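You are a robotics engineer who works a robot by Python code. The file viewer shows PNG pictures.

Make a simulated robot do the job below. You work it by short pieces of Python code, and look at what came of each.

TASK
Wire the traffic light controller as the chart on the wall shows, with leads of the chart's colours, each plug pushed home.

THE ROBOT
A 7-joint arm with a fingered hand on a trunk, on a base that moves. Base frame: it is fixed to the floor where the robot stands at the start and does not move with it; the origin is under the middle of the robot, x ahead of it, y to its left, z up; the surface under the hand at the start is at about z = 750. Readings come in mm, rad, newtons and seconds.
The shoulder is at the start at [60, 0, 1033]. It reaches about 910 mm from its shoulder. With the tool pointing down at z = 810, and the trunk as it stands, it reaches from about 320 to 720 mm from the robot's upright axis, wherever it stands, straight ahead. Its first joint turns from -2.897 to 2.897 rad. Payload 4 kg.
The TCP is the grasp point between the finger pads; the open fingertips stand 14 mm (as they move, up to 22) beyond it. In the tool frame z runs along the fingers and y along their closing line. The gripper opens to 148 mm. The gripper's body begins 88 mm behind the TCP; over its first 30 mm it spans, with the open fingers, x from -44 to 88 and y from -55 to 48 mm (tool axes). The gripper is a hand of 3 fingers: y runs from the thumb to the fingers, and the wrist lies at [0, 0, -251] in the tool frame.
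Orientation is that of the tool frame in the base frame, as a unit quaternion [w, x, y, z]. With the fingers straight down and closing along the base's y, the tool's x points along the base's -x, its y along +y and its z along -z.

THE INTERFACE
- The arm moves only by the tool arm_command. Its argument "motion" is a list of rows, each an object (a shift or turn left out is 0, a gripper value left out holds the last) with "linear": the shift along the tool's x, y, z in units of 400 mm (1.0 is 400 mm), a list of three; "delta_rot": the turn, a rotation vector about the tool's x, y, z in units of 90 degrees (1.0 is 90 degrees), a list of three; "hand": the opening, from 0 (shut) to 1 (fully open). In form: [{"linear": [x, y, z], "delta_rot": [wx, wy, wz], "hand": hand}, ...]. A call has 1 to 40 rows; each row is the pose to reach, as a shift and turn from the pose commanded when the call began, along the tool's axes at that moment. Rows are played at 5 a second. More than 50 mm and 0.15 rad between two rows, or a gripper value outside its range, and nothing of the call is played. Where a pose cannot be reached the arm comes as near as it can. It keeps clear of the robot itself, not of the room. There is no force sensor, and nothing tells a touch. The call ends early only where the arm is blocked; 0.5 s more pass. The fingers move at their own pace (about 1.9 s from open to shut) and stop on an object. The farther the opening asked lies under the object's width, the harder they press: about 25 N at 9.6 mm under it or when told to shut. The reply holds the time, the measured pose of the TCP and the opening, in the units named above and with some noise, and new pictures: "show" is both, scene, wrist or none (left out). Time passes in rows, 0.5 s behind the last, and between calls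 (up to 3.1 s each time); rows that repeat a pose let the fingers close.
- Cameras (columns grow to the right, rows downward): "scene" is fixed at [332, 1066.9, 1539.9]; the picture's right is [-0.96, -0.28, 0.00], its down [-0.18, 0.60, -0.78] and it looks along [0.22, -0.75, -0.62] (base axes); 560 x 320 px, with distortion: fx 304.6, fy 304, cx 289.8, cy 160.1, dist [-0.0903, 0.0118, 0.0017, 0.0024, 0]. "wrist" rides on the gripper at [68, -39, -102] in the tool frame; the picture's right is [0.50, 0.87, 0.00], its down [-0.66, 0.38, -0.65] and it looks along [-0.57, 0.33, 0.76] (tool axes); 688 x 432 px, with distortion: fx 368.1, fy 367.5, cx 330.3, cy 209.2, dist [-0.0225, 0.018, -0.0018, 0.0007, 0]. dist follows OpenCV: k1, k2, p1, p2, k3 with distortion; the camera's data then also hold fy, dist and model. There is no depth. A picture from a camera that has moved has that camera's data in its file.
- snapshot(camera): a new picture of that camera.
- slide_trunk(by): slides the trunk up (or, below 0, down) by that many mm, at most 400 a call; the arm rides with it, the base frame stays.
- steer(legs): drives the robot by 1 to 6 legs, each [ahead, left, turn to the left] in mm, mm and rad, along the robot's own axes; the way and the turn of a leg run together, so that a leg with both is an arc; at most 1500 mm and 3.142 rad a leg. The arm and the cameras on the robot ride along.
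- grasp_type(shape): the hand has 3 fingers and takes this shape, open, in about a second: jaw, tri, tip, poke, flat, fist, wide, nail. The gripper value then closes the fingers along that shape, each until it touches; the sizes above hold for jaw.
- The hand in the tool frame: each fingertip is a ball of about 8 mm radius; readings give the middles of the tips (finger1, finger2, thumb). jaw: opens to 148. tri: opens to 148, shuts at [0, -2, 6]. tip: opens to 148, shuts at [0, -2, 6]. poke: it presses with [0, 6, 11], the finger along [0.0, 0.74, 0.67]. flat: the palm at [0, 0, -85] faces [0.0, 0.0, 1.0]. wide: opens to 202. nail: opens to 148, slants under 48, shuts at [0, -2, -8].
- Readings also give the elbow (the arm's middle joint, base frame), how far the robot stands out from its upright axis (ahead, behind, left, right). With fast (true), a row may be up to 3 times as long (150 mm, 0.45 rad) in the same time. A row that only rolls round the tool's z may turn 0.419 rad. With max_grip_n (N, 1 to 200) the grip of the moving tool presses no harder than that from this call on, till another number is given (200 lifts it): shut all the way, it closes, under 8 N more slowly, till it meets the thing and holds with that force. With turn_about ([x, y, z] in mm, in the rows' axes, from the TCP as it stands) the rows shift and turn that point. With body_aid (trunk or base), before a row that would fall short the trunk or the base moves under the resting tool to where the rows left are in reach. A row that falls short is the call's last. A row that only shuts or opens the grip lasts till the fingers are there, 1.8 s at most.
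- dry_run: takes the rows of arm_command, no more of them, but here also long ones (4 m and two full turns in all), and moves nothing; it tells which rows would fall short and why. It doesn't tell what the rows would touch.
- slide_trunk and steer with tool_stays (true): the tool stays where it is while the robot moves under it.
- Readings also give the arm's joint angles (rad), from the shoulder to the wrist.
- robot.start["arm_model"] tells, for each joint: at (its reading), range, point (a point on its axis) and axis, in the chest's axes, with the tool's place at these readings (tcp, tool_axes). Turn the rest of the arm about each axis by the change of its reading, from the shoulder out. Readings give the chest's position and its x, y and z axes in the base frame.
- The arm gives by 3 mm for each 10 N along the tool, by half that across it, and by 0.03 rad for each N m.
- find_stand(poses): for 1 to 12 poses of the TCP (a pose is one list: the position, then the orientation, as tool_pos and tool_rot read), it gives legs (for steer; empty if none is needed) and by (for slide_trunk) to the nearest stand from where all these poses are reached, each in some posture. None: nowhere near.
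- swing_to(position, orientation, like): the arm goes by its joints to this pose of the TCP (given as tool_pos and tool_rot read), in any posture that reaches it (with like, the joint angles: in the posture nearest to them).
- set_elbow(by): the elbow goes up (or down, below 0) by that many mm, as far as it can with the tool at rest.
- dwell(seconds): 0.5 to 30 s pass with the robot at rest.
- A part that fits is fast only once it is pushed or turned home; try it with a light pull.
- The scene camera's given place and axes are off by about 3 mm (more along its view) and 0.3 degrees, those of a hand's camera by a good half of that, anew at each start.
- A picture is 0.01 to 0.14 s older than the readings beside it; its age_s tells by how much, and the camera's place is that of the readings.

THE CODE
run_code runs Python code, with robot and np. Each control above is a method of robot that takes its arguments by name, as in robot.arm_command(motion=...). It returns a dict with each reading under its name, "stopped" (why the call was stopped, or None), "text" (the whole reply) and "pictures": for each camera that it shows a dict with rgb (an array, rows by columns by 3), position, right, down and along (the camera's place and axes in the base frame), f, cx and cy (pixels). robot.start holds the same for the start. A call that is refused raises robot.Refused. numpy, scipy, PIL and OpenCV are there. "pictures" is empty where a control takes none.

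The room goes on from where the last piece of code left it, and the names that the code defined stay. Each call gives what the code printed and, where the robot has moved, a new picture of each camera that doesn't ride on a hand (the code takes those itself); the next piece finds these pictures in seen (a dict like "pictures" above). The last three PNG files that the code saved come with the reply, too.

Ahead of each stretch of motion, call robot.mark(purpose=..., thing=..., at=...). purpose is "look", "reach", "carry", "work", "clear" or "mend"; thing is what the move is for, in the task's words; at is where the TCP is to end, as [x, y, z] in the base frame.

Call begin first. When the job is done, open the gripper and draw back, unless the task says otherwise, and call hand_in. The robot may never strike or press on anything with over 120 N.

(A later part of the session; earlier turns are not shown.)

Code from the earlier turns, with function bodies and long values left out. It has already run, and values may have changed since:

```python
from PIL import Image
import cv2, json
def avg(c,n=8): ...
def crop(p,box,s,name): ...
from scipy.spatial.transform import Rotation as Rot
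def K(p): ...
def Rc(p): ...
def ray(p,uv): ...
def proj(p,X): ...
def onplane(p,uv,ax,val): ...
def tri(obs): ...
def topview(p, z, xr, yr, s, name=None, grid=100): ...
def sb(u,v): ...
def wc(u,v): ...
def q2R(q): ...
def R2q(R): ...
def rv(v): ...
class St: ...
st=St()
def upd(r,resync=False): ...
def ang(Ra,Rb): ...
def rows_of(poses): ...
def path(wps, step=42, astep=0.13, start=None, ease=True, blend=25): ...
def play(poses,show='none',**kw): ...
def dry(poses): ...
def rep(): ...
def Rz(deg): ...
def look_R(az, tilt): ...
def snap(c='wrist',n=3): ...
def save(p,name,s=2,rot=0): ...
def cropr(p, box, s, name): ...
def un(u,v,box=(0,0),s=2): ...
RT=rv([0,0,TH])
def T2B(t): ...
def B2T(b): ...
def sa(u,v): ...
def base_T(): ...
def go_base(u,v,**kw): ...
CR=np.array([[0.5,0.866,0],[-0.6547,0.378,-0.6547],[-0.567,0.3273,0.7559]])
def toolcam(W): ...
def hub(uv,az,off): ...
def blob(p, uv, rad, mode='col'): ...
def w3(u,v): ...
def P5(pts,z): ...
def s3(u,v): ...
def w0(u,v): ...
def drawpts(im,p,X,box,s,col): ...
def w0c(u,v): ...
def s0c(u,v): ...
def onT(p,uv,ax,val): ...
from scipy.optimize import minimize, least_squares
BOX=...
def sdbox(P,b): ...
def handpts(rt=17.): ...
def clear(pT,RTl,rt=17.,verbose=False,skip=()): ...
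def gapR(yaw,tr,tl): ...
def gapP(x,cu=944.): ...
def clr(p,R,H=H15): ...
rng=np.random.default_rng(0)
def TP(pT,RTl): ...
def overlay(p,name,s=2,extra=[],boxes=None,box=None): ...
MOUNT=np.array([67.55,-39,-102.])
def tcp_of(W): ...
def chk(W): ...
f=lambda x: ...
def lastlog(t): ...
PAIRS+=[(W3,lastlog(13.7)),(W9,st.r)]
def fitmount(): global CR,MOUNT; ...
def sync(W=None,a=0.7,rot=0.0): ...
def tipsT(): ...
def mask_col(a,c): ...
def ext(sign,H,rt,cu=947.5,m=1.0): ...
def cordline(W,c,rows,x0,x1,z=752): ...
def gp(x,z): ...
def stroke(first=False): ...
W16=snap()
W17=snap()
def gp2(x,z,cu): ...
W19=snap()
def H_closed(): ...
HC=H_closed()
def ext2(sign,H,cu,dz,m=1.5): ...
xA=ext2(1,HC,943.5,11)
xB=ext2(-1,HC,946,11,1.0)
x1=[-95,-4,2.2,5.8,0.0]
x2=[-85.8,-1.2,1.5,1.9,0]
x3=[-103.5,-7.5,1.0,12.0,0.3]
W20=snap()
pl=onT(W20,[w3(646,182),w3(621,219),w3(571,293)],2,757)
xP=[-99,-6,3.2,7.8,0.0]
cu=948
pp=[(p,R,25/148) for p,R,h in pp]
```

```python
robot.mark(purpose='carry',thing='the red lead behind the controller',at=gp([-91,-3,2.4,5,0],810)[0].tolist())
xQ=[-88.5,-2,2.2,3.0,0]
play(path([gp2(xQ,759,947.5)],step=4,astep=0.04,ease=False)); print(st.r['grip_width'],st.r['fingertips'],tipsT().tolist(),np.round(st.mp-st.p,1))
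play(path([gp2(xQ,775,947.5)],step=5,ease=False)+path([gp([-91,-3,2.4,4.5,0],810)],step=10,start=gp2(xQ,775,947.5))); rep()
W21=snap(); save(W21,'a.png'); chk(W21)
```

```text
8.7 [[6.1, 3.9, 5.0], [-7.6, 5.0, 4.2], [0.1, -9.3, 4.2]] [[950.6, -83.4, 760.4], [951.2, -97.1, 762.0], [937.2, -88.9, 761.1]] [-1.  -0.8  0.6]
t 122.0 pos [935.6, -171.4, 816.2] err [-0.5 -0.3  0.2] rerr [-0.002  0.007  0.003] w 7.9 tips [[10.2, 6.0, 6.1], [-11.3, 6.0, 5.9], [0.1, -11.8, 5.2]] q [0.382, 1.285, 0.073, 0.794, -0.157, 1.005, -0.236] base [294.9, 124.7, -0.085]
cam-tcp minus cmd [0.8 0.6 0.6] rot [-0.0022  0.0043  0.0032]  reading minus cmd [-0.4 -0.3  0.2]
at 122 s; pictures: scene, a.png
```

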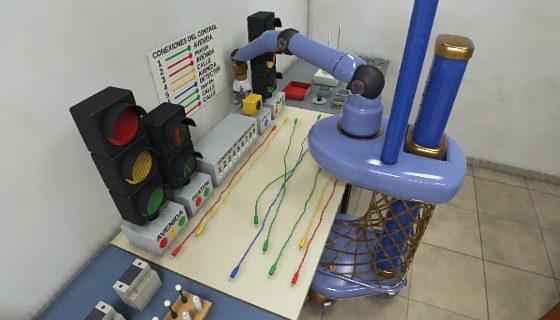

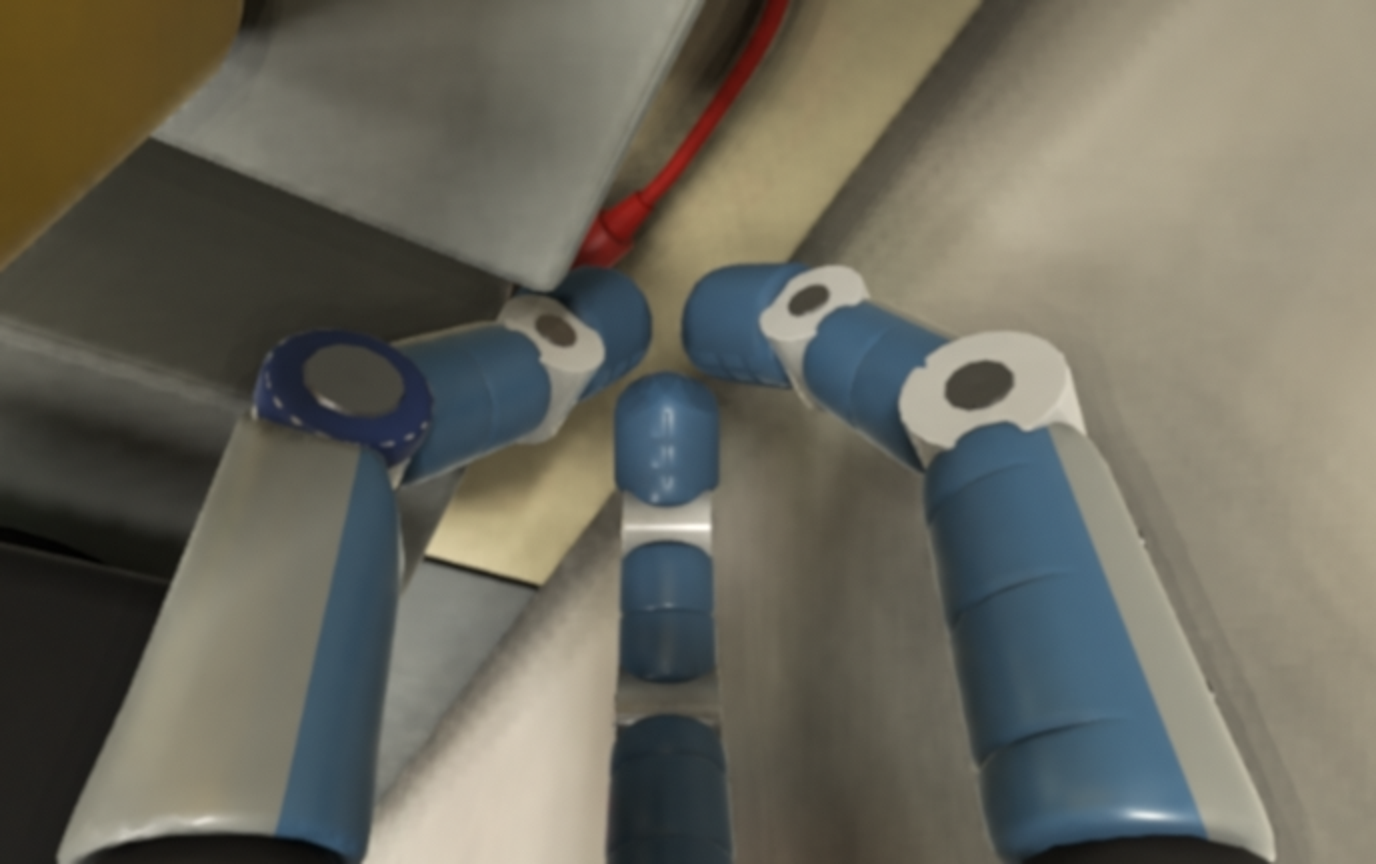

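```python
PAIRS.append((W21,st.r))
pl=onT(W21,[w3(775,5),w3(740,75),w3(690,148),w3(645,199),w3(608,236)],2,757); print(pl.round(1))
crop(W21,(255,60,365,160),9,'a.png')
```

```text
[[ 947.6  -44.1  757. ]
 [ 948.5  -58.2  757. ]
 [ 947.   -76.4  757. ]
 [ 943.7  -91.9  757. ]
 [ 940.2 -104.7  757. ]]
at 122 s; pictures: a.png
```

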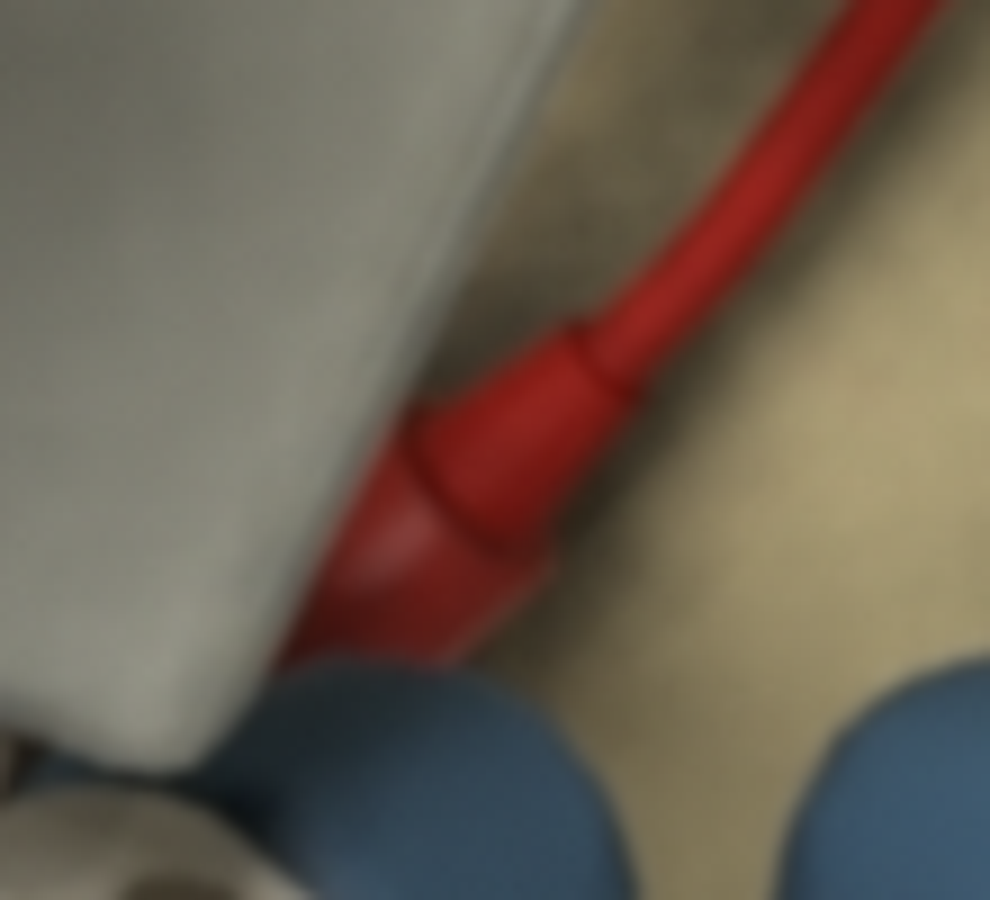

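```python
def Hmodel(rt):
    H,nm=handpts(rt); H=H.copy()
    for n in ('f1','f2','th'):
        i=np.where(nm==n)[0]; e=H[i[0],:2]/np.linalg.norm(H[i[0],:2])
        for j in i:
            z=H[j,2]; r_=np.interp(z,[-88,-41,-13,6],[35,37.5+(rt-4)*0.68,20+(rt-4)*0.8,rt]); H[j,:2]=e*r_
            if n=='th': H[j,3]-=1
    return H,nm
def clrv(p,R,H,nm):
    P=p+H[:,:3]@R.T; res=[]
    for k,b in BOX.items():
        d=sdbox(P,b)-H[:,3]
        for n in set(nm): res.append((round(float(d[nm==n].min()),1),k,str(n)))
    return sorted(res)[:6]
H20,nm20=Hmodel(20.)
def tipsof(r): return np.array([[r*.866,r/2,6],[-r*.866,r/2,6],[0,-r,6]])
def pairP(x,pair=(0,2),r=20.):
    R=gapR(*x[1:4]); t=tipsof(r); m=(t[pair[0]]+t[pair[1]])/2
    return np.array([x[4],x[0],759.])-R@m,R
for vt in (-100,-108,-114):
    bb=None
    for k in range(8):
        x0=np.array([vt,-28,2,16,941.])+rng.normal(size=5)*[0,6,2,6,2]
        def f(y):
            x=[vt,*y]; return -clr(*pairP(x),H20)+max(0,abs(y[3]-941)-5)
        r=minimize(f,x0[1:],method='Nelder-Mead',options=dict(maxfev=500,initial_simplex=np.vstack([x0[1:],x0[1:]+np.diag([6,2,4,2])])))
        if bb is None or r.fun<bb.fun: bb=r
    x=[vt,*bb.x]; p,R=pairP(x); print(np.round(x,1),clrv(p,R,H20,nm20),(p+tipsof(20)@R.T).round(0).tolist())
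def ext3(sign,H,nm,cu,x00,m=1.5):
    bb=None
    for k in range(8):
        x0=np.array(x00)+rng.normal(size=5)*[3,6,1,3,0.3]
        def f(x):
            p,R=gapP(x,cu); return sign*x[0]+20*max(0,m-clr(p,R,H))+max(0,abs(x[4])-3)*20
        r=minimize(f,x0,method='Nelder-Mead',options=dict(maxfev=900,initial_simplex=np.vstack([x0,x0+np.diag([3,6,1,3,1])])))
        if bb is None or r.fun<bb.fun: bb=r
    print(sign,bb.x.round(1),clrv(*gapP(bb.x,cu),H,nm)); return bb.x
H4,nm4=Hmodel(4.)
for x00 in ([-105,-28,2,12,0],[-71,145,3,3,0],[45,-34,4,-7,0]):
    ext3(1,H4,nm4,946,x00); ext3(-1,H4,nm4,946,x00)
```

```text
[-1.000e+02 -1.700e+01  7.000e-01  1.290e+01  9.449e+02] [(-0.8, 'calle', 'th'), (-0.8, 'det', 'th'), (-0.8, 'wall', 'palm'), (-0.8, 'wall', 'wrist'), (-0.7, 'calleH', 'palm'), (-0.1, 'det', 'cam')] [[962.0, -96.0, 758.0], [952.0, -128.0, 766.0], [928.0, -104.0, 760.0]]
[-108.   -26.4    1.3   16.1  945.8] [(-3.6, 'calle', 'th'), (-3.6, 'wall', 'f1'), (-3.4, 'calleH', 'palm'), (-3.4, 'det', 'th'), (1.0, 'wall', 'palm'), (2.7, 'wall', 'wrist')] [[963.0, -107.0, 759.0], [948.0, -137.0, 767.0], [928.0, -109.0, 759.0]]
[-1.140e+02 -3.680e+01  1.000e-01  1.730e+01  9.439e+02] [(-5.2, 'calle', 'th'), (-5.2, 'calleH', 'palm'), (-5.2, 'wall', 'f1'), (-5.1, 'det', 'th'), (0.6, 'wall', 'wrist'), (2.4, 'wall', 'palm')] [[961.0, -116.0, 760.0], [940.0, -142.0, 768.0], [927.0, -112.0, 758.0]]
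1 [-99.5  -5.9   2.3   9.    1.5] [(1.5, 'calleH', 'palm'), (1.5, 'det', 'cam'), (1.5, 'det', 'th'), (1.5, 'wall', 'palm'), (5.0, 'calle', 'th'), (5.7, 'wall', 'wrist')]
-1 [-92.9  -2.5   0.4   6.2  -2.9] [(1.5, 'calleH', 'palm'), (1.5, 'det', 'th'), (1.5, 'head', 'cam'), (1.7, 'wall', 'wrist'), (2.6, 'wall', 'palm'), (7.3, 'det', 'cam')]
1 [-93.1 142.1   2.   15.5   0.5] [(1.5, 'calle', 'f1'), (1.5, 'calleH', 'cam'), (1.5, 'det', 'palm'), (1.8, 'wall', 'palm'), (2.4, 'det', 'f1'), (5.2, 'wall', 'wrist')]
-1 [-59.9 164.1   3.1  -2.9   0.5] [(1.5, 'calleH', 'wrist'), (1.5, 'det', 'f1'), (1.5, 'det', 'f2'), (1.5, 'wall', 'th'), (3.9, 'wall', 'palm'), (5.9, 'calle', 'f1')]
1 [ 28.7 -45.    2.2   4.2   0.1] [(1.5, 'ctl', 'palm'), (1.5, 'det', 'th'), (1.5, 'wall', 'f1'), (1.7, 'det', 'f2'), (2.8, 'wall', 'palm'), (5.4, 'ctl', 'th')]
-1 [ 63.9 -21.5   0.8 -15.8  -1.1] [(1.5, 'ctl', 'palm'), (1.5, 'det', 'palm'), (1.5, 'wall', 'palm'), (1.6, 'ctl', 'th'), (1.8, 'wall', 'wrist'), (2.5, 'det', 'th')]
at 122 s; pictures: none, as the robot has not moved
```

```python
def hold(pp,h): return [(p,R,h) for p,R,_ in pp]
xS=[33,-42,2.4,2.5,0]
pp=hold(path([gp([-88,-3,2.4,4.5,0],870),gp2([-30,-20,3,3,0],900,941),gp2(xS,895,943)],step=35),0.0)
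print([round(clr(B2T(p),RT.T@R,Hmodel(10)[0]),1) for p,R,h in pp])
robot.mark(purpose='mend',thing='the red lead behind the controller: pull its cord from the next slot',at=gp(xS,760)[0].tolist())
play(pp); rep()
W22=snap(); chk(W22); PAIRS.append((W22,st.r))
overlay(W22,'a.png',2,[([984,200,750],[984,-281,750]),([946,100,752],[946,-130,752])],['det','ctl','head'])
```

```text
[np.float64(1.6), np.float64(1.9), np.float64(3.6), np.float64(6.5), np.float64(8.4), np.float64(7.5), np.float64(4.3), np.float64(2.3), np.float64(1.5)]
t 124.3 pos [940.8, -47.3, 900.5] err [-1.3  0.1 -0.5] rerr [0.003 0.003 0.001] w 0.1 tips [[4.8, 4.1, 5.8], [-5.0, 3.6, 6.2], [0.0, -5.8, 6.2]] q [0.178, 0.995, 0.002, 1.117, -0.045, 0.986, 0.579] base [294.9, 124.7, -0.085]
cam-tcp minus cmd [-0.4 -0.6  0.9] rot [-0.0005  0.003   0.0001]  reading minus cmd [-1.3 -0.  -0.5]
at 124 s; pictures: scene, a.png
```

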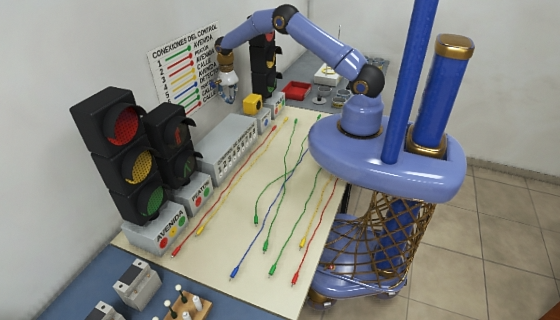

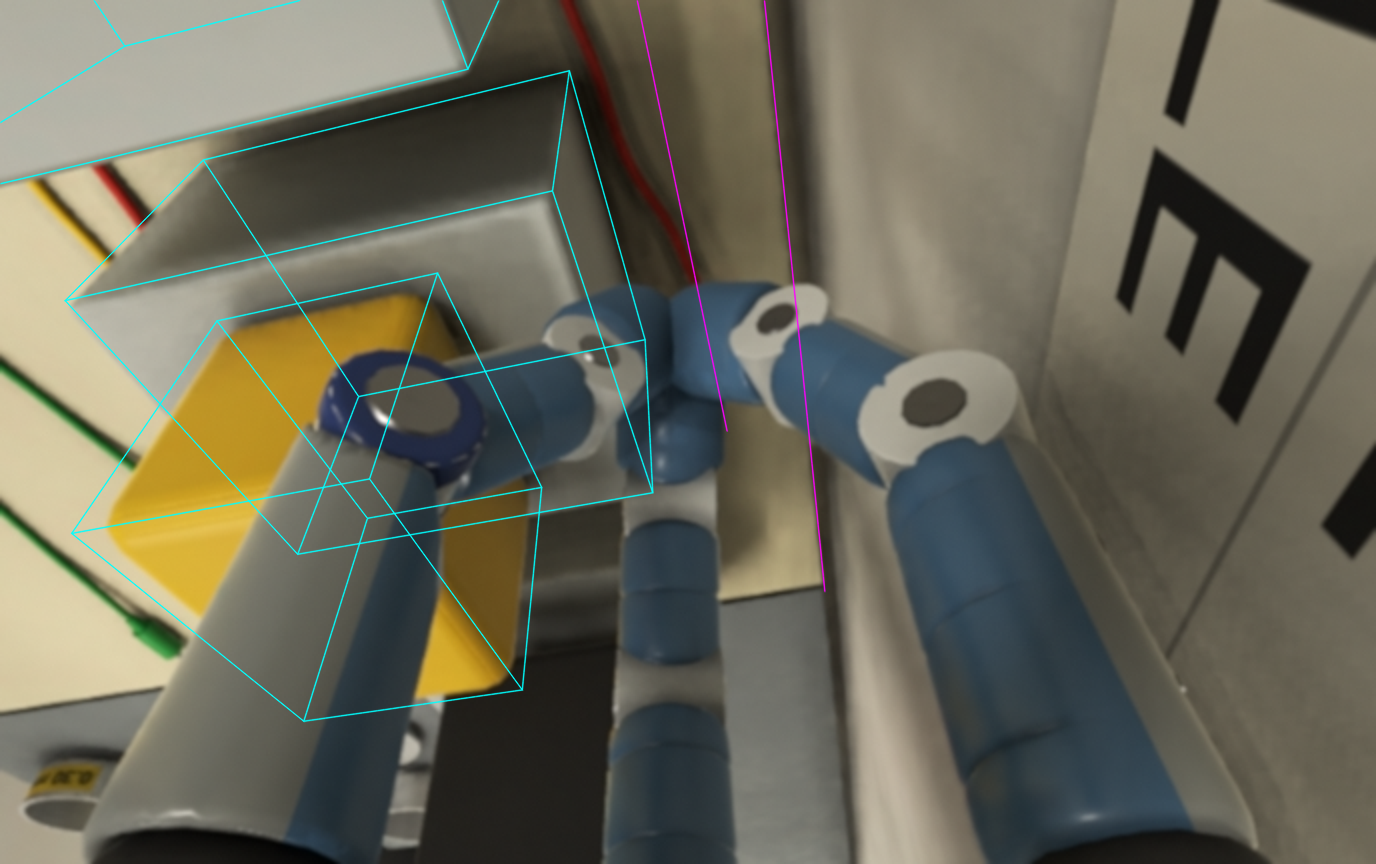

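```python
cl=np.array(cordline(W22,'red',range(1,143,7),270,360)); print(cl.tolist())
print(onT(W22,[w3(467,68)],2,863).round(1),onT(W22,[w3(548,197),w3(70,303)],2,836).round(1))
def bestat(v,cu,x00,H,nm,dz=0,n=5,lim=None):
    bb=None
    for k in range(n):
        x0=np.array(x00,float)+rng.normal(size=3)*[6,2,4]
        def f(y):
            p,R=gapP([v,*y,0],cu); return -clr(p+[0,0,dz],R,H)+(0 if lim is None else max(0,y[0]-lim))
        r=minimize(f,x0,method='Nelder-Mead',options=dict(maxfev=400,initial_simplex=np.vstack([x0,x0+np.diag([6,2,3])])))
        if bb is None or r.fun<bb.fun: bb=r
    x=[v,*bb.x.round(1).tolist(),0]; print(cu,x,clrv(*gapP(x,cu),H,nm)[:4]); return x
for v in (30,40,50,60):
    for cu in (928,934,940): bestat(v,cu,[-35,-2,-6],H4,nm4,n=3)
```

```text
[[925.4, 59.8], [926.0, 55.8], [926.7, 51.6], [927.4, 47.3], [928.1, 42.9], [928.5, 38.5], [928.9, 34.0], [929.0, 29.4], [929.2, 24.7], [929.7, 19.8], [930.2, 14.8], [931.0, 9.5], [932.3, 4.0], [934.1, -1.7], [936.4, -7.7], [938.8, -13.9], [940.7, -20.1], [942.1, -26.4], [943.3, -32.9], [944.4, -39.4], [945.0, -46.1]]
[[918.   77.6 863. ]] [[918.6  39.1 836. ]
 [790.6  39.5 836. ]]
928 [30, -43.0, -5.0, 9.5, 0] [(-7.4, 'wall', 'wrist'), (-7.3, 'ctl', 'palm'), (-7.3, 'det', 'f2'), (-7.3, 'det', 'th')]
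934 [30, -44.4, -2.9, 7.1, 0] [(-4.0, 'det', 'th'), (-4.0, 'wall', 'wrist'), (-3.9, 'ctl', 'palm'), (-3.9, 'det', 'f2')]
940 [30, -44.7, -0.7, 4.9, 0] [(-0.4, 'ctl', 'palm'), (-0.4, 'det', 'f2'), (-0.4, 'det', 'th'), (-0.1, 'wall', 'wrist')]
928 [40, -35.7, -4.1, -1.8, 0] [(-3.4, 'ctl', 'palm'), (-3.4, 'det', 'f2'), (-3.4, 'wall', 'wrist'), (-3.3, 'det', 'th')]
934 [40, -37.3, -2.0, -3.5, 0] [(-0.1, 'ctl', 'palm'), (-0.1, 'det', 'f2'), (-0.1, 'det', 'th'), (0.0, 'wall', 'wrist')]
940 [40, -37.9, -0.0, -4.1, 0] [(2.8, 'ctl', 'palm'), (2.9, 'det', 'f2'), (2.9, 'det', 'th'), (3.0, 'wall', 'wrist')]
928 [50, -25.6, -3.3, -9.5, 0] [(0.2, 'ctl', 'palm'), (0.2, 'wall', 'wrist'), (0.3, 'det', 'f2'), (0.4, 'det', 'th')]
934 [50, -31.8, -1.5, -10.5, 0] [(2.3, 'wall', 'wrist'), (2.5, 'ctl', 'palm'), (2.5, 'det', 'f2'), (2.5, 'det', 'th')]
940 [50, -35.4, 0.2, -11.1, 0] [(3.7, 'ctl', 'palm'), (3.7, 'ctl', 'th'), (3.7, 'det', 'th'), (3.8, 'det', 'f2')]
928 [60, -24.8, -3.1, -15.9, 0] [(1.1, 'wall', 'wrist'), (1.2, 'det', 'f2'), (1.2, 'det', 'palm'), (1.2, 'det', 'th')]
934 [60, -27.8, -1.6, -16.1, 0] [(1.7, 'det', 'palm'), (1.8, 'ctl', 'palm'), (1.8, 'wall', 'wrist'), (2.5, 'ctl', 'th')]
940 [60, -26.4, -0.2, -15.1, 0] [(2.1, 'wall', 'wrist'), (2.2, 'ctl', 'palm'), (2.2, 'ctl', 'th'), (2.2, 'det', 'palm')]
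at 124 s; pictures: none, as the robot has not moved
```

```python
BOX['det']=([790,-70,750],[919,39.7,836]); BOX['head']=([825,-57,836],[884,24,906])
s1=bestat(53,927.5,[-26,-3,-11],H4,nm4,n=3); s2=bestat(57,937,[-28,-1,-14],H4,nm4,n=3); s3=bestat(62,946,[-24,1,-15],H4,nm4,n=3); s4=bestat(43,945.5,[-36,1.5,-5],H4,nm4,n=3)
seq1=path([gp2(s1,870,933),gp2(s1,800,929),gp2(s1,775,927.5)],step=25)
seq1+=path([gp2(s1,758.3,927.5)],step=8,start=seq1[-1][:2],ease=False)
seq2=path([gp2(s2,758.3,937),gp2(s3,758.3,946)],step=5,astep=0.04,ease=False,start=seq1[-1][:2],blend=2)
seq3=path([gp2(s3,771,946),gp2(s4,771,945.5),gp2(s4,758.3,945.5)],step=8,astep=0.06,ease=False,start=seq2[-1][:2],blend=2)
seq4=path([gp2(s3,758.3,946)],step=5,astep=0.04,ease=False,start=seq3[-1][:2])
for s in (seq1,seq2,seq3,seq4): print([float(round(clr(B2T(p),RT.T@R,H4),1)) for p,R,h in s])
print(dry(seq1+seq2+seq3+seq4))
```

```text
927.5 [53, -25.5, -3.2, -11.7, 0] [(1.0, 'ctl', 'palm'), (1.1, 'det', 'f2'), (1.1, 'det', 'th'), (1.2, 'wall', 'wrist')]
937 [57, -29.5, -0.6, -14.7, 0] [(3.1, 'ctl', 'palm'), (3.1, 'det', 'palm'), (3.2, 'ctl', 'th'), (3.3, 'wall', 'wrist')]
946 [62, -22.8, 1.7, -15.2, 0] [(2.0, 'ctl', 'palm'), (2.0, 'ctl', 'th'), (2.0, 'det', 'palm'), (2.0, 'wall', 'palm')]
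945.5 [43, -38.0, 3.1, -7.1, 0] [(4.3, 'ctl', 'palm'), (4.3, 'wall', 'f1'), (4.4, 'det', 'f2'), (4.4, 'det', 'th')]
[6.6, 6.2, 1.1, -4.6, -2.9, -1.6, -0.3, 0.7, 1.1, 1.1, 1.1, 1.0]
[1.3, 2.0, 2.9, 2.5, 2.2, 2.0]
[2.0, 2.2, 2.8, 3.4, 4.1, 4.6, 4.4, 4.3, 4.3]
[3.5, 2.9, 2.5, 2.3, 2.4, 2.6, 2.4, 2.0]
every row is in reach
fingertips at the last pose, as now bent (base frame): [[953.0, -17.0, 760.0], [948.0, -25.0, 758.0], [943.0, -17.0, 760.0]]
at 124 s; pictures: scene
```

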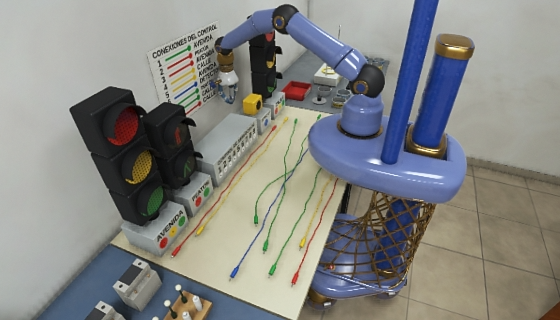

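```python
sa_=[53,-28,-0.5,-9,0]
seq1=path([gp2(sa_,860,936),gp2([53,-27,-1.5,-11,0],805,933),gp2(s1,775,927.5)],step=25,blend=10)
seq1+=path([gp2(s1,758.3,927.5)],step=8,start=seq1[-1][:2],ease=False)
c=[float(round(clr(B2T(p),RT.T@R,H4),1)) for p,R,h in seq1]; print(c)
seq5=path([gp2(s3,772,946),gp2([55,-28,1.5,-8,0],850,943),gp2([40,-25,2,-3,0],890,942),gp2([-30,-12,3,3,0],895,942),gp([-88,-3,2.4,4.5,0],870),gp([-91,-3,2.4,5,0],835)],step=30,start=seq4[-1][:2],blend=12)
c5=[float(round(clr(B2T(p),RT.T@R,H4),1)) for p,R,h in seq5]; print(c5)
if min(c)>0.5 and min(c5)>0.5:
    for s in (seq1,seq2,seq3,seq4):
        play(s); print(tipsT().tolist(),np.round(st.mp-st.p,1),np.round(Rot.from_matrix(st.mR@st.R.T).as_rotvec(),3))
    play(seq5); rep()
    W23=snap(); chk(W23); PAIRS.append((W23,st.r)); save(W23,'a.png')
```

```text
[6.8, 7.9, 5.7, 4.3, 3.7, 3.0, 1.7, 1.1, 1.1, 1.1, 1.0]
[2.1, 1.2, 3.4, 4.9, 6.2, 6.7, 7.6, 7.1, 4.2, 1.8, 1.7, 1.6]
[[932.0, 55.2, 761.4], [928.2, 46.8, 759.6], [921.9, 55.2, 761.6]] [-0.4 -0.3  2.7] [-0.003 -0.001 -0.006]
[[950.3, 63.2, 765.0], [946.4, 55.2, 760.8], [940.7, 63.2, 763.1]] [-0.  -1.   4.5] [-0.003  0.005 -0.002]
[[949.8, 44.4, 763.7], [943.8, 37.3, 760.6], [940.5, 46.7, 761.9]] [-0.4  0.1  3.6] [ 0.004  0.004 -0.002]
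[[950.8, 61.6, 765.5], [947.0, 53.7, 761.3], [941.2, 61.6, 763.6]] [ 0.4 -2.6  5. ] [-0.005  0.003  0.001]
t 135.9 pos [935.6, -171.4, 841.6] err [-0.5 -0.4  0.6] rerr [ 0.005  0.002 -0.001] w 0.1 tips [[4.2, 2.9, 4.6], [-5.4, 2.7, 6.5], [0.0, -5.8, 6.2]] q [0.391, 1.234, 0.096, 0.826, -0.182, 1.023, -0.22] base [294.9, 124.7, -0.085]
cam-tcp minus cmd [0.8 0.7 0.8] rot [ 0.0057  0.002  -0.0034]  reading minus cmd [-0.4 -0.4  0.6]
at 136 s; pictures: scene, a.png
```

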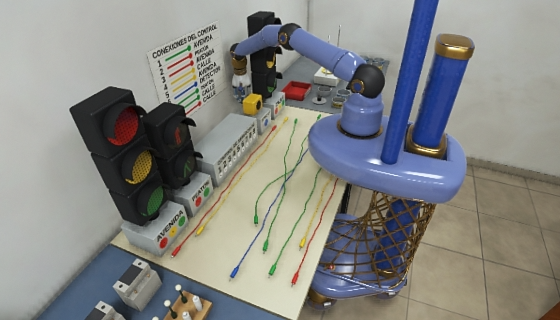

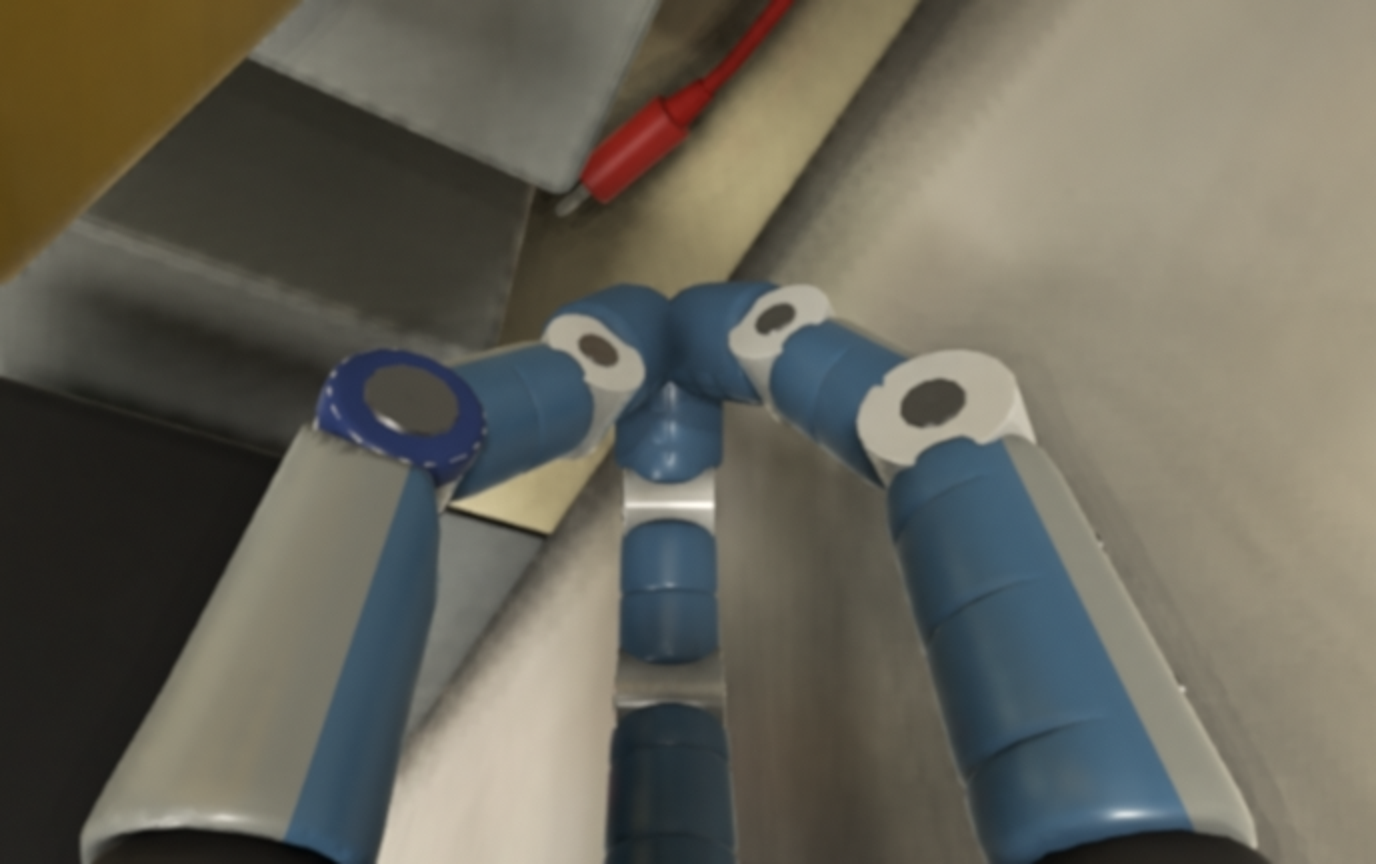

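```python
pl=onT(W23,[w3(706,88),w3(675,112),w3(596,185),w3(559,212)],2,757); print(pl.round(1), np.linalg.norm(pl[1]-pl[2]))
d=pl[2]-pl[1]; print(np.degrees(np.arctan2(d[1],d[0])), (pl[1]+pl[2])/2)
H23,nm23=Hmodel(23.)
c=(pl[1]+pl[2])/2
for yaw in (-4,-8,-12):
    e=Rz(yaw)@[1,0,0]
    cc=c+e*5.0
    for dv in (0,2):
      bb=None
      f=lambda y:-clr(*gapP([cc[1]+dv,yaw,*y,0],cc[0]),H23)
      r=minimize(f,[3,6],method='Nelder-Mead'); x=[cc[1]+dv,yaw,*r.x,0]
      print(np.round(x,1),round(cc[0],1),clrv(*gapP(x,cc[0]),H23,nm23)[:5])
crop(W23,(265,20,385,120),9,'a.png')
```

```text
[[ 949.8  -71.8  757. ]
 [ 945.9  -80.3  757. ]
 [ 936.3 -106.9  757. ]
 [ 930.5 -118.8  757. ]] 28.271964696800087
-109.7361303673057 [941.08675181 -93.62343838 757.        ]
[-94.   -4.    1.3   6.2   0. ] 946.1 [(1.3, 'calleH', 'palm'), (1.3, 'det', 'th'), (1.3, 'wall', 'palm'), (2.9, 'wall', 'wrist'), (5.5, 'head', 'cam')]
[-92.   -4.    2.4   4.9   0. ] 946.1 [(1.0, 'calleH', 'palm'), (1.0, 'det', 'th'), (3.1, 'wall', 'palm'), (3.5, 'head', 'cam'), (5.3, 'calleH', 'wrist')]
[-94.3  -8.    1.3   4.8   0. ] 946.0 [(0.7, 'calleH', 'palm'), (0.7, 'det', 'th'), (1.1, 'wall', 'palm'), (2.6, 'wall', 'wrist'), (4.9, 'calleH', 'wrist')]
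[-92.3  -8.    1.4   3.4   0. ] 946.0 [(0.4, 'calleH', 'palm'), (0.4, 'det', 'th'), (1.3, 'calleH', 'wrist'), (1.3, 'wall', 'palm'), (3.0, 'wall', 'wrist')]
[-94.7 -12.    4.2   5.3   0. ] 946.0 [(-2.3, 'calleH', 'palm'), (-2.3, 'det', 'th'), (1.1, 'calleH', 'wrist'), (5.8, 'wall', 'f1'), (6.2, 'det', 'cam')]
[-92.7 -12.    4.    3.9   0. ] 946.0 [(-2.5, 'calleH', 'palm'), (-2.5, 'calleH', 'wrist'), (-2.5, 'det', 'th'), (5.6, 'wall', 'f1'), (5.9, 'wall', 'palm')]
at 136 s; pictures: a.png
```

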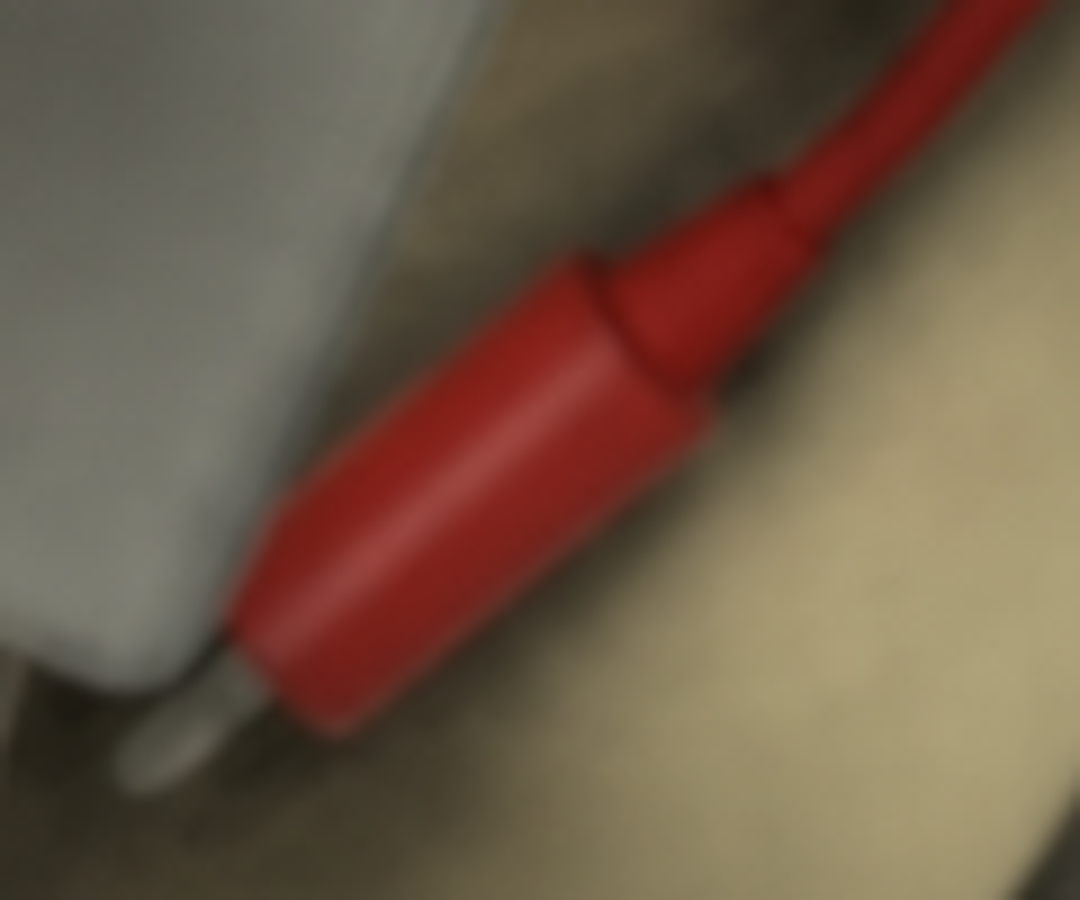

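```python
xP=[-94.3,-6.3,1.7,5.5,0]; cu=946
print(clrv(*gapP(xP,cu),H23,nm23))
robot.mark(purpose='reach',thing='the plug of the red lead behind the controller',at=gp2(xP,759,cu)[0].tolist())
pp=hold(path([gp2(xP,800,cu),gp2(xP,772,cu),gp2(xP,758.3,cu)],step=14),31/148)
play(pp); rep(); print(tipsT().tolist())
play([(st.p,st.R,0.0)]*4,max_grip_n=7); rep(); print(tipsT().tolist())
```

```text
[(0.9, 'det', 'th'), (1.0, 'calleH', 'palm'), (2.0, 'wall', 'palm'), (4.6, 'wall', 'wrist'), (6.8, 'calleH', 'wrist'), (7.3, 'det', 'cam')]
t 137.5 pos [933.2, -174.9, 766.2] err [-1.2 -0.7  1.9] rerr [0.001 0.004 0.001] w 31.5 tips [[20.6, 11.9, 5.6], [-20.4, 11.3, 6.0], [0.1, -23.6, 6.1]] q [0.377, 1.415, 0.07, 0.693, -0.178, 0.983, -0.168] base [294.9, 124.7, -0.085]
[[958.9, -76.0, 759.2], [953.9, -116.5, 762.5], [921.4, -92.6, 759.3]]
t 138.8 pos [935.3, -174.4, 765.4] err [ 0.9 -0.2  1.1] rerr [0.004 0.004 0.001] w 16.0 tips [[13.2, 8.1, 5.7], [-10.2, 6.4, 5.0], [0.4, -14.6, 5.1]] q [0.377, 1.415, 0.07, 0.695, -0.178, 0.979, -0.168] base [294.9, 124.7, -0.085]
[[956.4, -82.2, 758.8], [952.2, -105.1, 761.6], [932.4, -92.4, 759.8]]
at 139 s; pictures: scene
```

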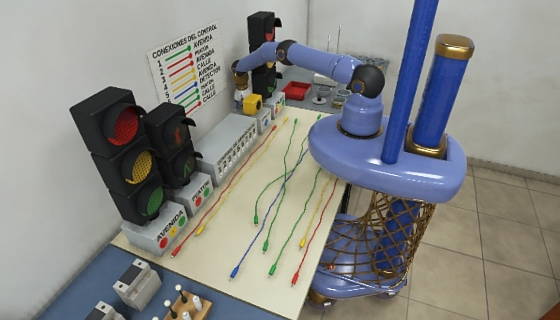

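```python
robot.mark(purpose='carry',thing='the red lead behind the controller',at=gp2(xP,815,cu)[0].tolist())
play(path([gp2(xP,772,cu)],step=5,ease=False)); print(st.r['grip_width'],st.r['fingertips'])
play(path([gp2([-92,-4,2,5,0],812,cu)],step=9)); rep()
W24=snap(); save(W24,'a.png')
```

```text
15.0 [[14.2, 7.9, 5.5], [-11.0, 7.1, 5.4], [0.1, -14.3, 5.7]]
t 141.3 pos [934.5, -171.4, 819.6] err [-0.   0.5  1.6] rerr [0.    0.006 0.   ] w 16.1 tips [[13.2, 8.3, 5.3], [-11.0, 7.1, 5.4], [0.1, -14.0, 5.2]] q [0.384, 1.283, 0.082, 0.796, -0.176, 1.012, -0.206] base [294.9, 124.7, -0.085]
at 141 s; pictures: scene, a.png
```

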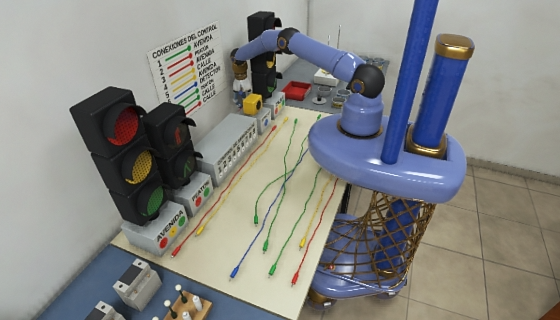

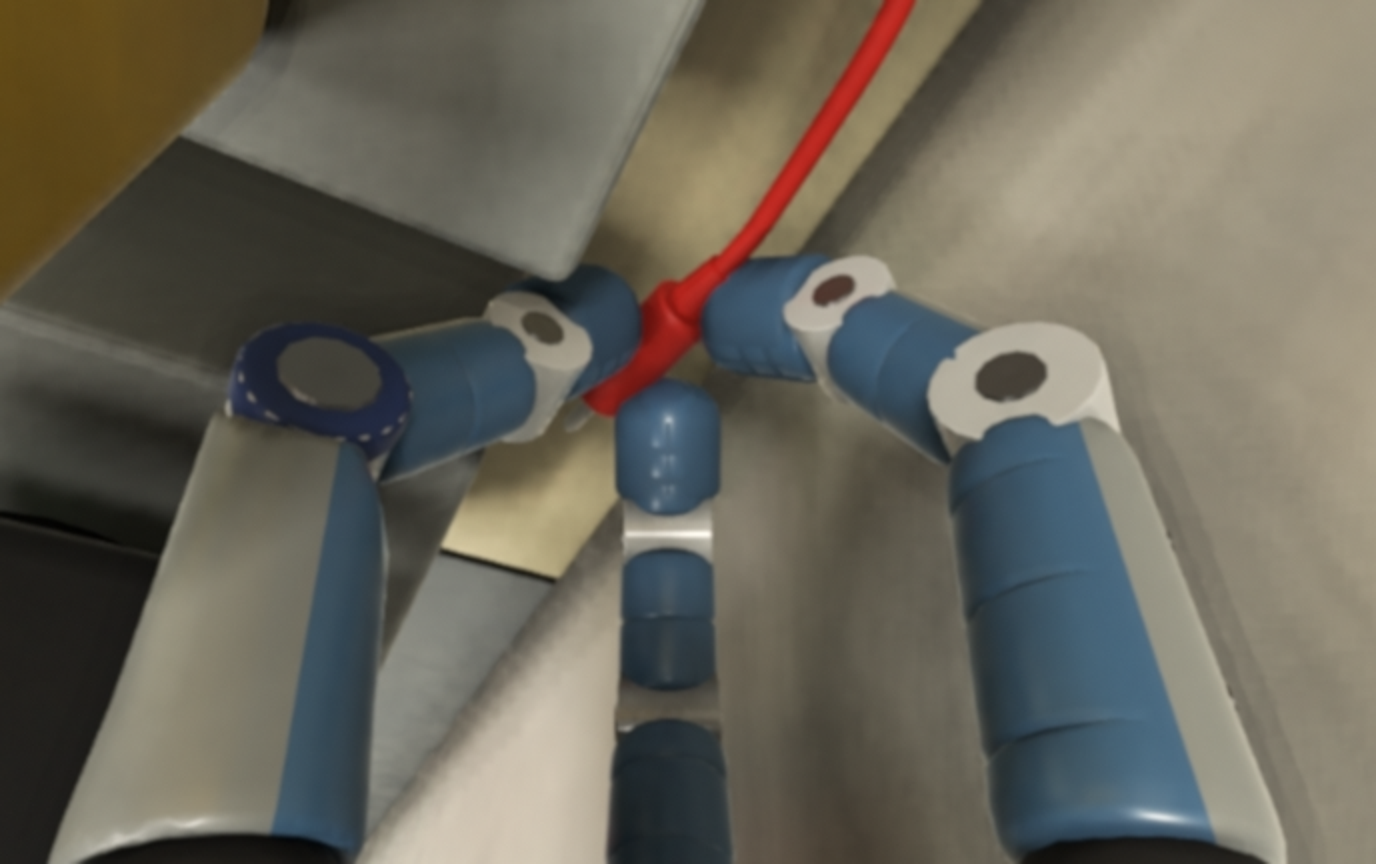

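```python
from scipy.ndimage import map_coordinates, gaussian_filter
PL=dict(Rb=6.0,Lb=30.,Lp=13.,rp=2.0,Lr=11.,r1=4.3,r2=2.7)
def chroma(a,c):
    R,G,B=a[...,0],a[...,1],a[...,2]
    if c=='red': return R-G
    if c=='green': return G-R
    if c=='blue': return B-R
    if c=='yellow': return (R+G)/2-1.35*B
def basis(d):
    a=np.cross(d,[0.13,0.21,0.97]); a/=np.linalg.norm(a); return a,np.cross(d,a)
def sil(cam,F,d,Rb,Lb,n=14):
    # silhouette points of the body (3D), with points a bit inside for the normal
    o=cam['position']; w=o-F; w=w-(w@d)*d; D=np.linalg.norm(w); w/=D; s=np.cross(d,w)
    ca=Rb/D; sa=np.sqrt(1-ca*ca); P=[];Q=[];tag=[]
    for sg in (1,-1):
        for t in np.linspace(1.5,Lb-1.5,n):
            e=ca*w+sg*sa*s; P.append(F-t*d+Rb*e); Q.append(F-t*d+(Rb-0.3)*e); tag.append('s')
    for C,out,tg in ((F,d,'f'),(F-Lb*d,-d,'r')):
        vis=(o-C)@out>0
        for a in np.radians(np.linspace(-70,70,11)):
            e=(-1 if vis else 1)*np.cos(a)*w+np.sin(a)*s
            if tg=='r' and vis and abs(a)<0.95: continue
            if tg=='r' and not vis and abs(a)<0.8: continue
            t=np.cross(d,e); P.append(C+Rb*e); Q.append(C+Rb*e+0.3*t); tag.append(tg)
    P=np.array(P);Q=np.array(Q);tag=np.array(tag)
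    uv=proj(cam,P); uq=proj(cam,Q); cen=proj(cam,[F-Lb/2*d])[0]
    ax=proj(cam,[F])[0]-proj(cam,[F-Lb*d])[0]; ax/=np.linalg.norm(ax)
    N=np.zeros_like(uv)
    for i in range(len(P)):
        t=ax if tag[i]=='s' else (uq[i]-uv[i])/np.linalg.norm(uq[i]-uv[i])
        nn=np.array([-t[1],t[0]]); N[i]=nn if nn@(uv[i]-cen)>0 else -nn
    return uv,N,tag
def edges(img,uv,N,rng_=4.,thr=8):
    ts=np.arange(-rng_-2,rng_+2.01,0.25); out=np.full(len(uv),np.nan)
    for i in range(len(uv)):
        pts=uv[i]+ts[:,None]*N[i]; v=map_coordinates(img,[pts[:,1],pts[:,0]],order=1,mode='nearest')
        g=-(v[8:]-v[:-8])/2; tg=ts[4:-4]; k=np.argmax(g*np.exp(-0.5*(tg/(rng_*1.2))**2))
        if g[k]<thr or k<2 or k>len(g)-3: continue
        lo=k;hi=k
        while lo>0 and g[lo-1]>0.5*g[k]: lo-=1
        while hi<len(g)-1 and g[hi+1]>0.5*g[k]: hi+=1
        w=g[lo:hi+1]-0.5*g[k]; out[i]=(w*tg[lo:hi+1]).sum()/w.sum()
    return out
def dirv(az,el): return np.array([np.cos(el)*np.cos(az),np.cos(el)*np.sin(az),np.sin(el)])
def fitplug(cam,col,unpack,x0,prior=None,occ=None,its=(6,4,3,2.5),thr=6,name=None):
    img=chroma(cam['rgb'],col); x=np.array(x0,float)
    for rg in its:
        uv,N,tag=sil(cam,*unpack(x)); e=edges(img,uv,N,rg,thr); ok=~np.isnan(e)
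        if occ is not None: ok&=~occ(uv,N,unpack(x))
        tgt=uv+np.nan_to_num(e)[:,None]*N
        def res(y):
            u2,_,t2=sil(cam,*unpack(y))
            r=((u2-tgt)*N).sum(1)[ok] if len(u2)==len(tgt) else np.full(ok.sum(),10.)
            return np.r_[r/0.4,prior(y) if prior else []]
        s=least_squares(res,x,loss='soft_l1',x_scale='jac'); x=s.x
    rms=np.sqrt(np.mean((res(x)[:ok.sum()]*0.4)**2))
    if name: drawplug(cam,unpack(x),name,tgt[ok])
    return x,rms,int(ok.sum())
def drawplug(cam,par,name,pts=None,extra=None,half=60,s=8):
    F,d,Rb,Lb=par; uv,N,tag=sil(cam,F,d,Rb,Lb); c=proj(cam,[F-8*d])[0]
    box=(int(c[0]-half),int(c[1]-half),int(c[0]+half),int(c[1]+half)); im=np.array(crop(cam,box,s,name))
    f=lambda q:tuple(np.round((q+.5-box[:2])*s-.5).astype(int).tolist())
    for q in uv: cv2.circle(im,f(q),2,(0,255,255),-1)
    if pts is not None:
        for q in pts: cv2.circle(im,f(q),2,(255,255,255),-1)
    a,b=proj(cam,[F,F+PL['Lp']*d]); cv2.line(im,f(a),f(b),(255,0,255),1); cv2.circle(im,f(b),4,(255,0,255),1)
    if extra is not None:
        for q in extra: cv2.drawMarker(im,f(q),(0,0,0),cv2.MARKER_CROSS,14,1)
    Image.fromarray(im).save(name)
def camT(W):
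    p=dict(W); p['position']=B2T(W['position']); p['right'],p['down'],p['along']=Rc(W)@RT; return p
def camTool(W):
    p=dict(W); p['position']=MOUNT.copy(); p['right'],p['down'],p['along']=CR; return p
for W,F0,az in ((W23,(936.3,-106.9),-110),(W19,(940.1,-135.9),-97),(W17,(940.7,-136.2),-98),(W16,(947.9,-147.9),-85)):
    x,rms,n=fitplug(camT(W),'red',lambda x:(np.array([x[0],x[1],750.5+x[3]]),dirv(x[2],0),x[3],x[4]),[*F0,np.radians(az),6,30],name='a.png' if W is W23 else None,thr=3)
    print(x.round(2),round(rms,2),n)
crop(W24,(270,110,390,230),8,'b.png')
```

```text
[ 935.58 -106.89   -1.95    5.88   26.67] 0.66 43
[ 939.97 -134.02   -1.69    6.05   26.7 ] 0.21 43
[ 940.28 -134.53   -1.71    5.98   26.65] 0.19 43
[ 946.5  -145.67   -1.52    5.85   27.16] 0.17 43
at 141 s; pictures: a.png, b.png
```

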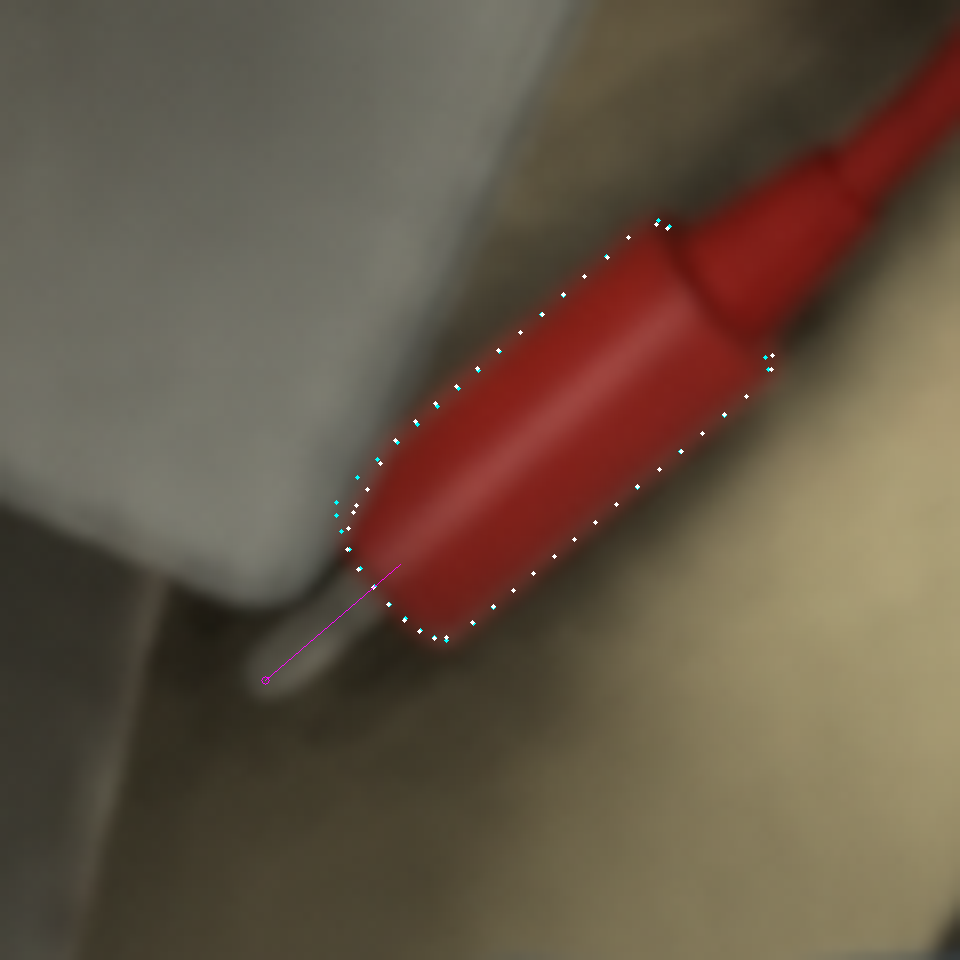

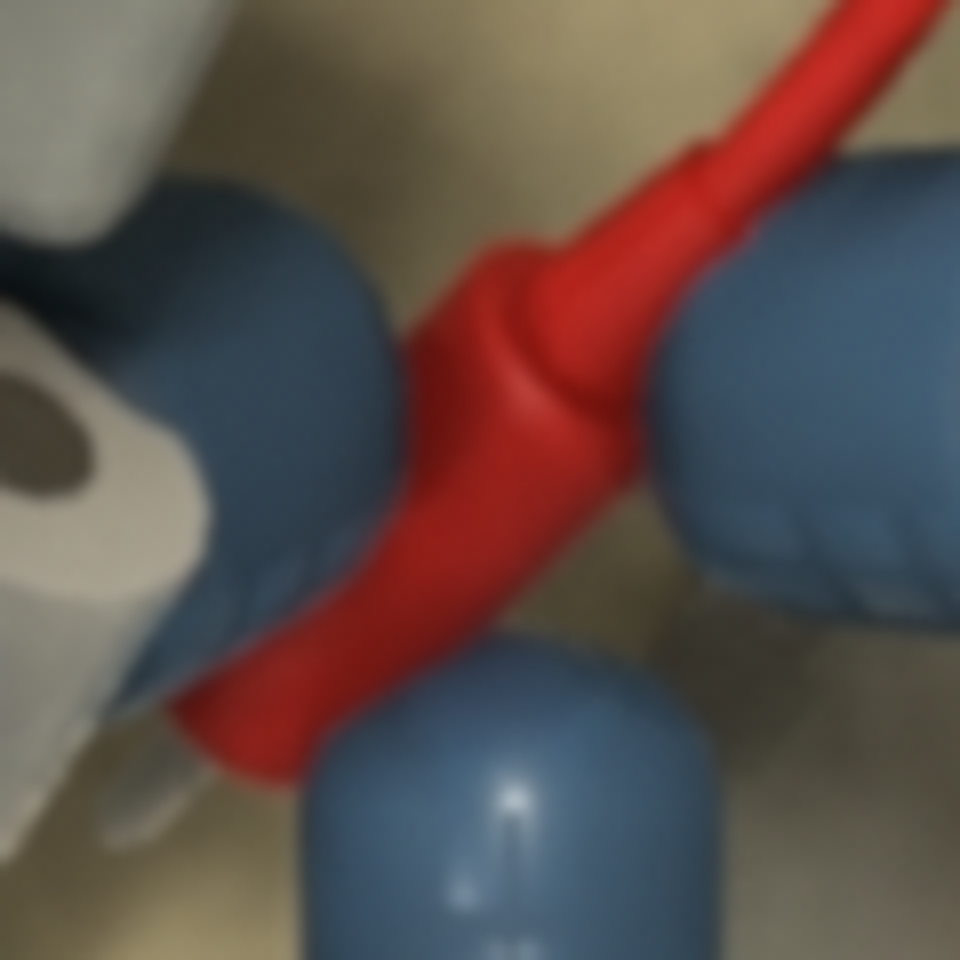

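```python
PL.update(Rb=5.95,Lb=26.8,Lp=13.5)
def finger_caps(tips):
    caps=[]
    for t,az,k in zip(np.array(tips),(30,150,-90),(0,0,1)):
        e=np.array([np.cos(np.radians(az)),np.sin(np.radians(az)),0]); r=t@e
        dip=t+e*(16.5-5*k)+[0,0,-18-2.5*k]; pip=e*(37.5+(r-4)*0.68)+[0,0,-41]
        caps+=[(t,dip,9.2),(dip,pip,9.5),(pip,e*35+[0,0,-88],11.5)]
    return caps
def occl(cam,tips,margin=0.6):
    caps=finger_caps(tips)
    def f(uv,N,par):
        D=ray(cam,uv); o=cam['position']; out=np.zeros(len(uv),bool)
        for a,b,r in caps:
            X=np.linspace(a,b,12)-o; dist=np.linalg.norm(np.cross(D[:,None,:],X[None]),axis=2).min(1); out|=dist<r+margin
        return out
    return f
ct=camTool(W24)
up=lambda x:(x[:3],dirv(x[3],x[4]),PL['Rb'],PL['Lb'])
x,rms,n=fitplug(ct,'red',up,[-18,-4,11,np.pi+0.15,0.0],occ=occl(ct,st.r['fingertips'],-0.5),name='a.png',its=(8,6,4,3))
print(x.round(2),rms,n); F,d,_,_=up(x)
for t in np.array(st.r['fingertips']):
    w=t-F; print(round(w@d,1),round(np.linalg.norm(w-(w@d)*d),1),(w-(w@d)*d).round(1))
```

```text
[-18.71  -4.43  12.98   3.29   0.06] 0.19122766560311183 17
-33.9 9.6 [-1.5  7.6 -5.8]
-9.8 12.4 [-1.9 10.  -7. ]
-17.5 14.1 [  1.5 -12.2  -6.8]
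at 141 s; pictures: a.png
```

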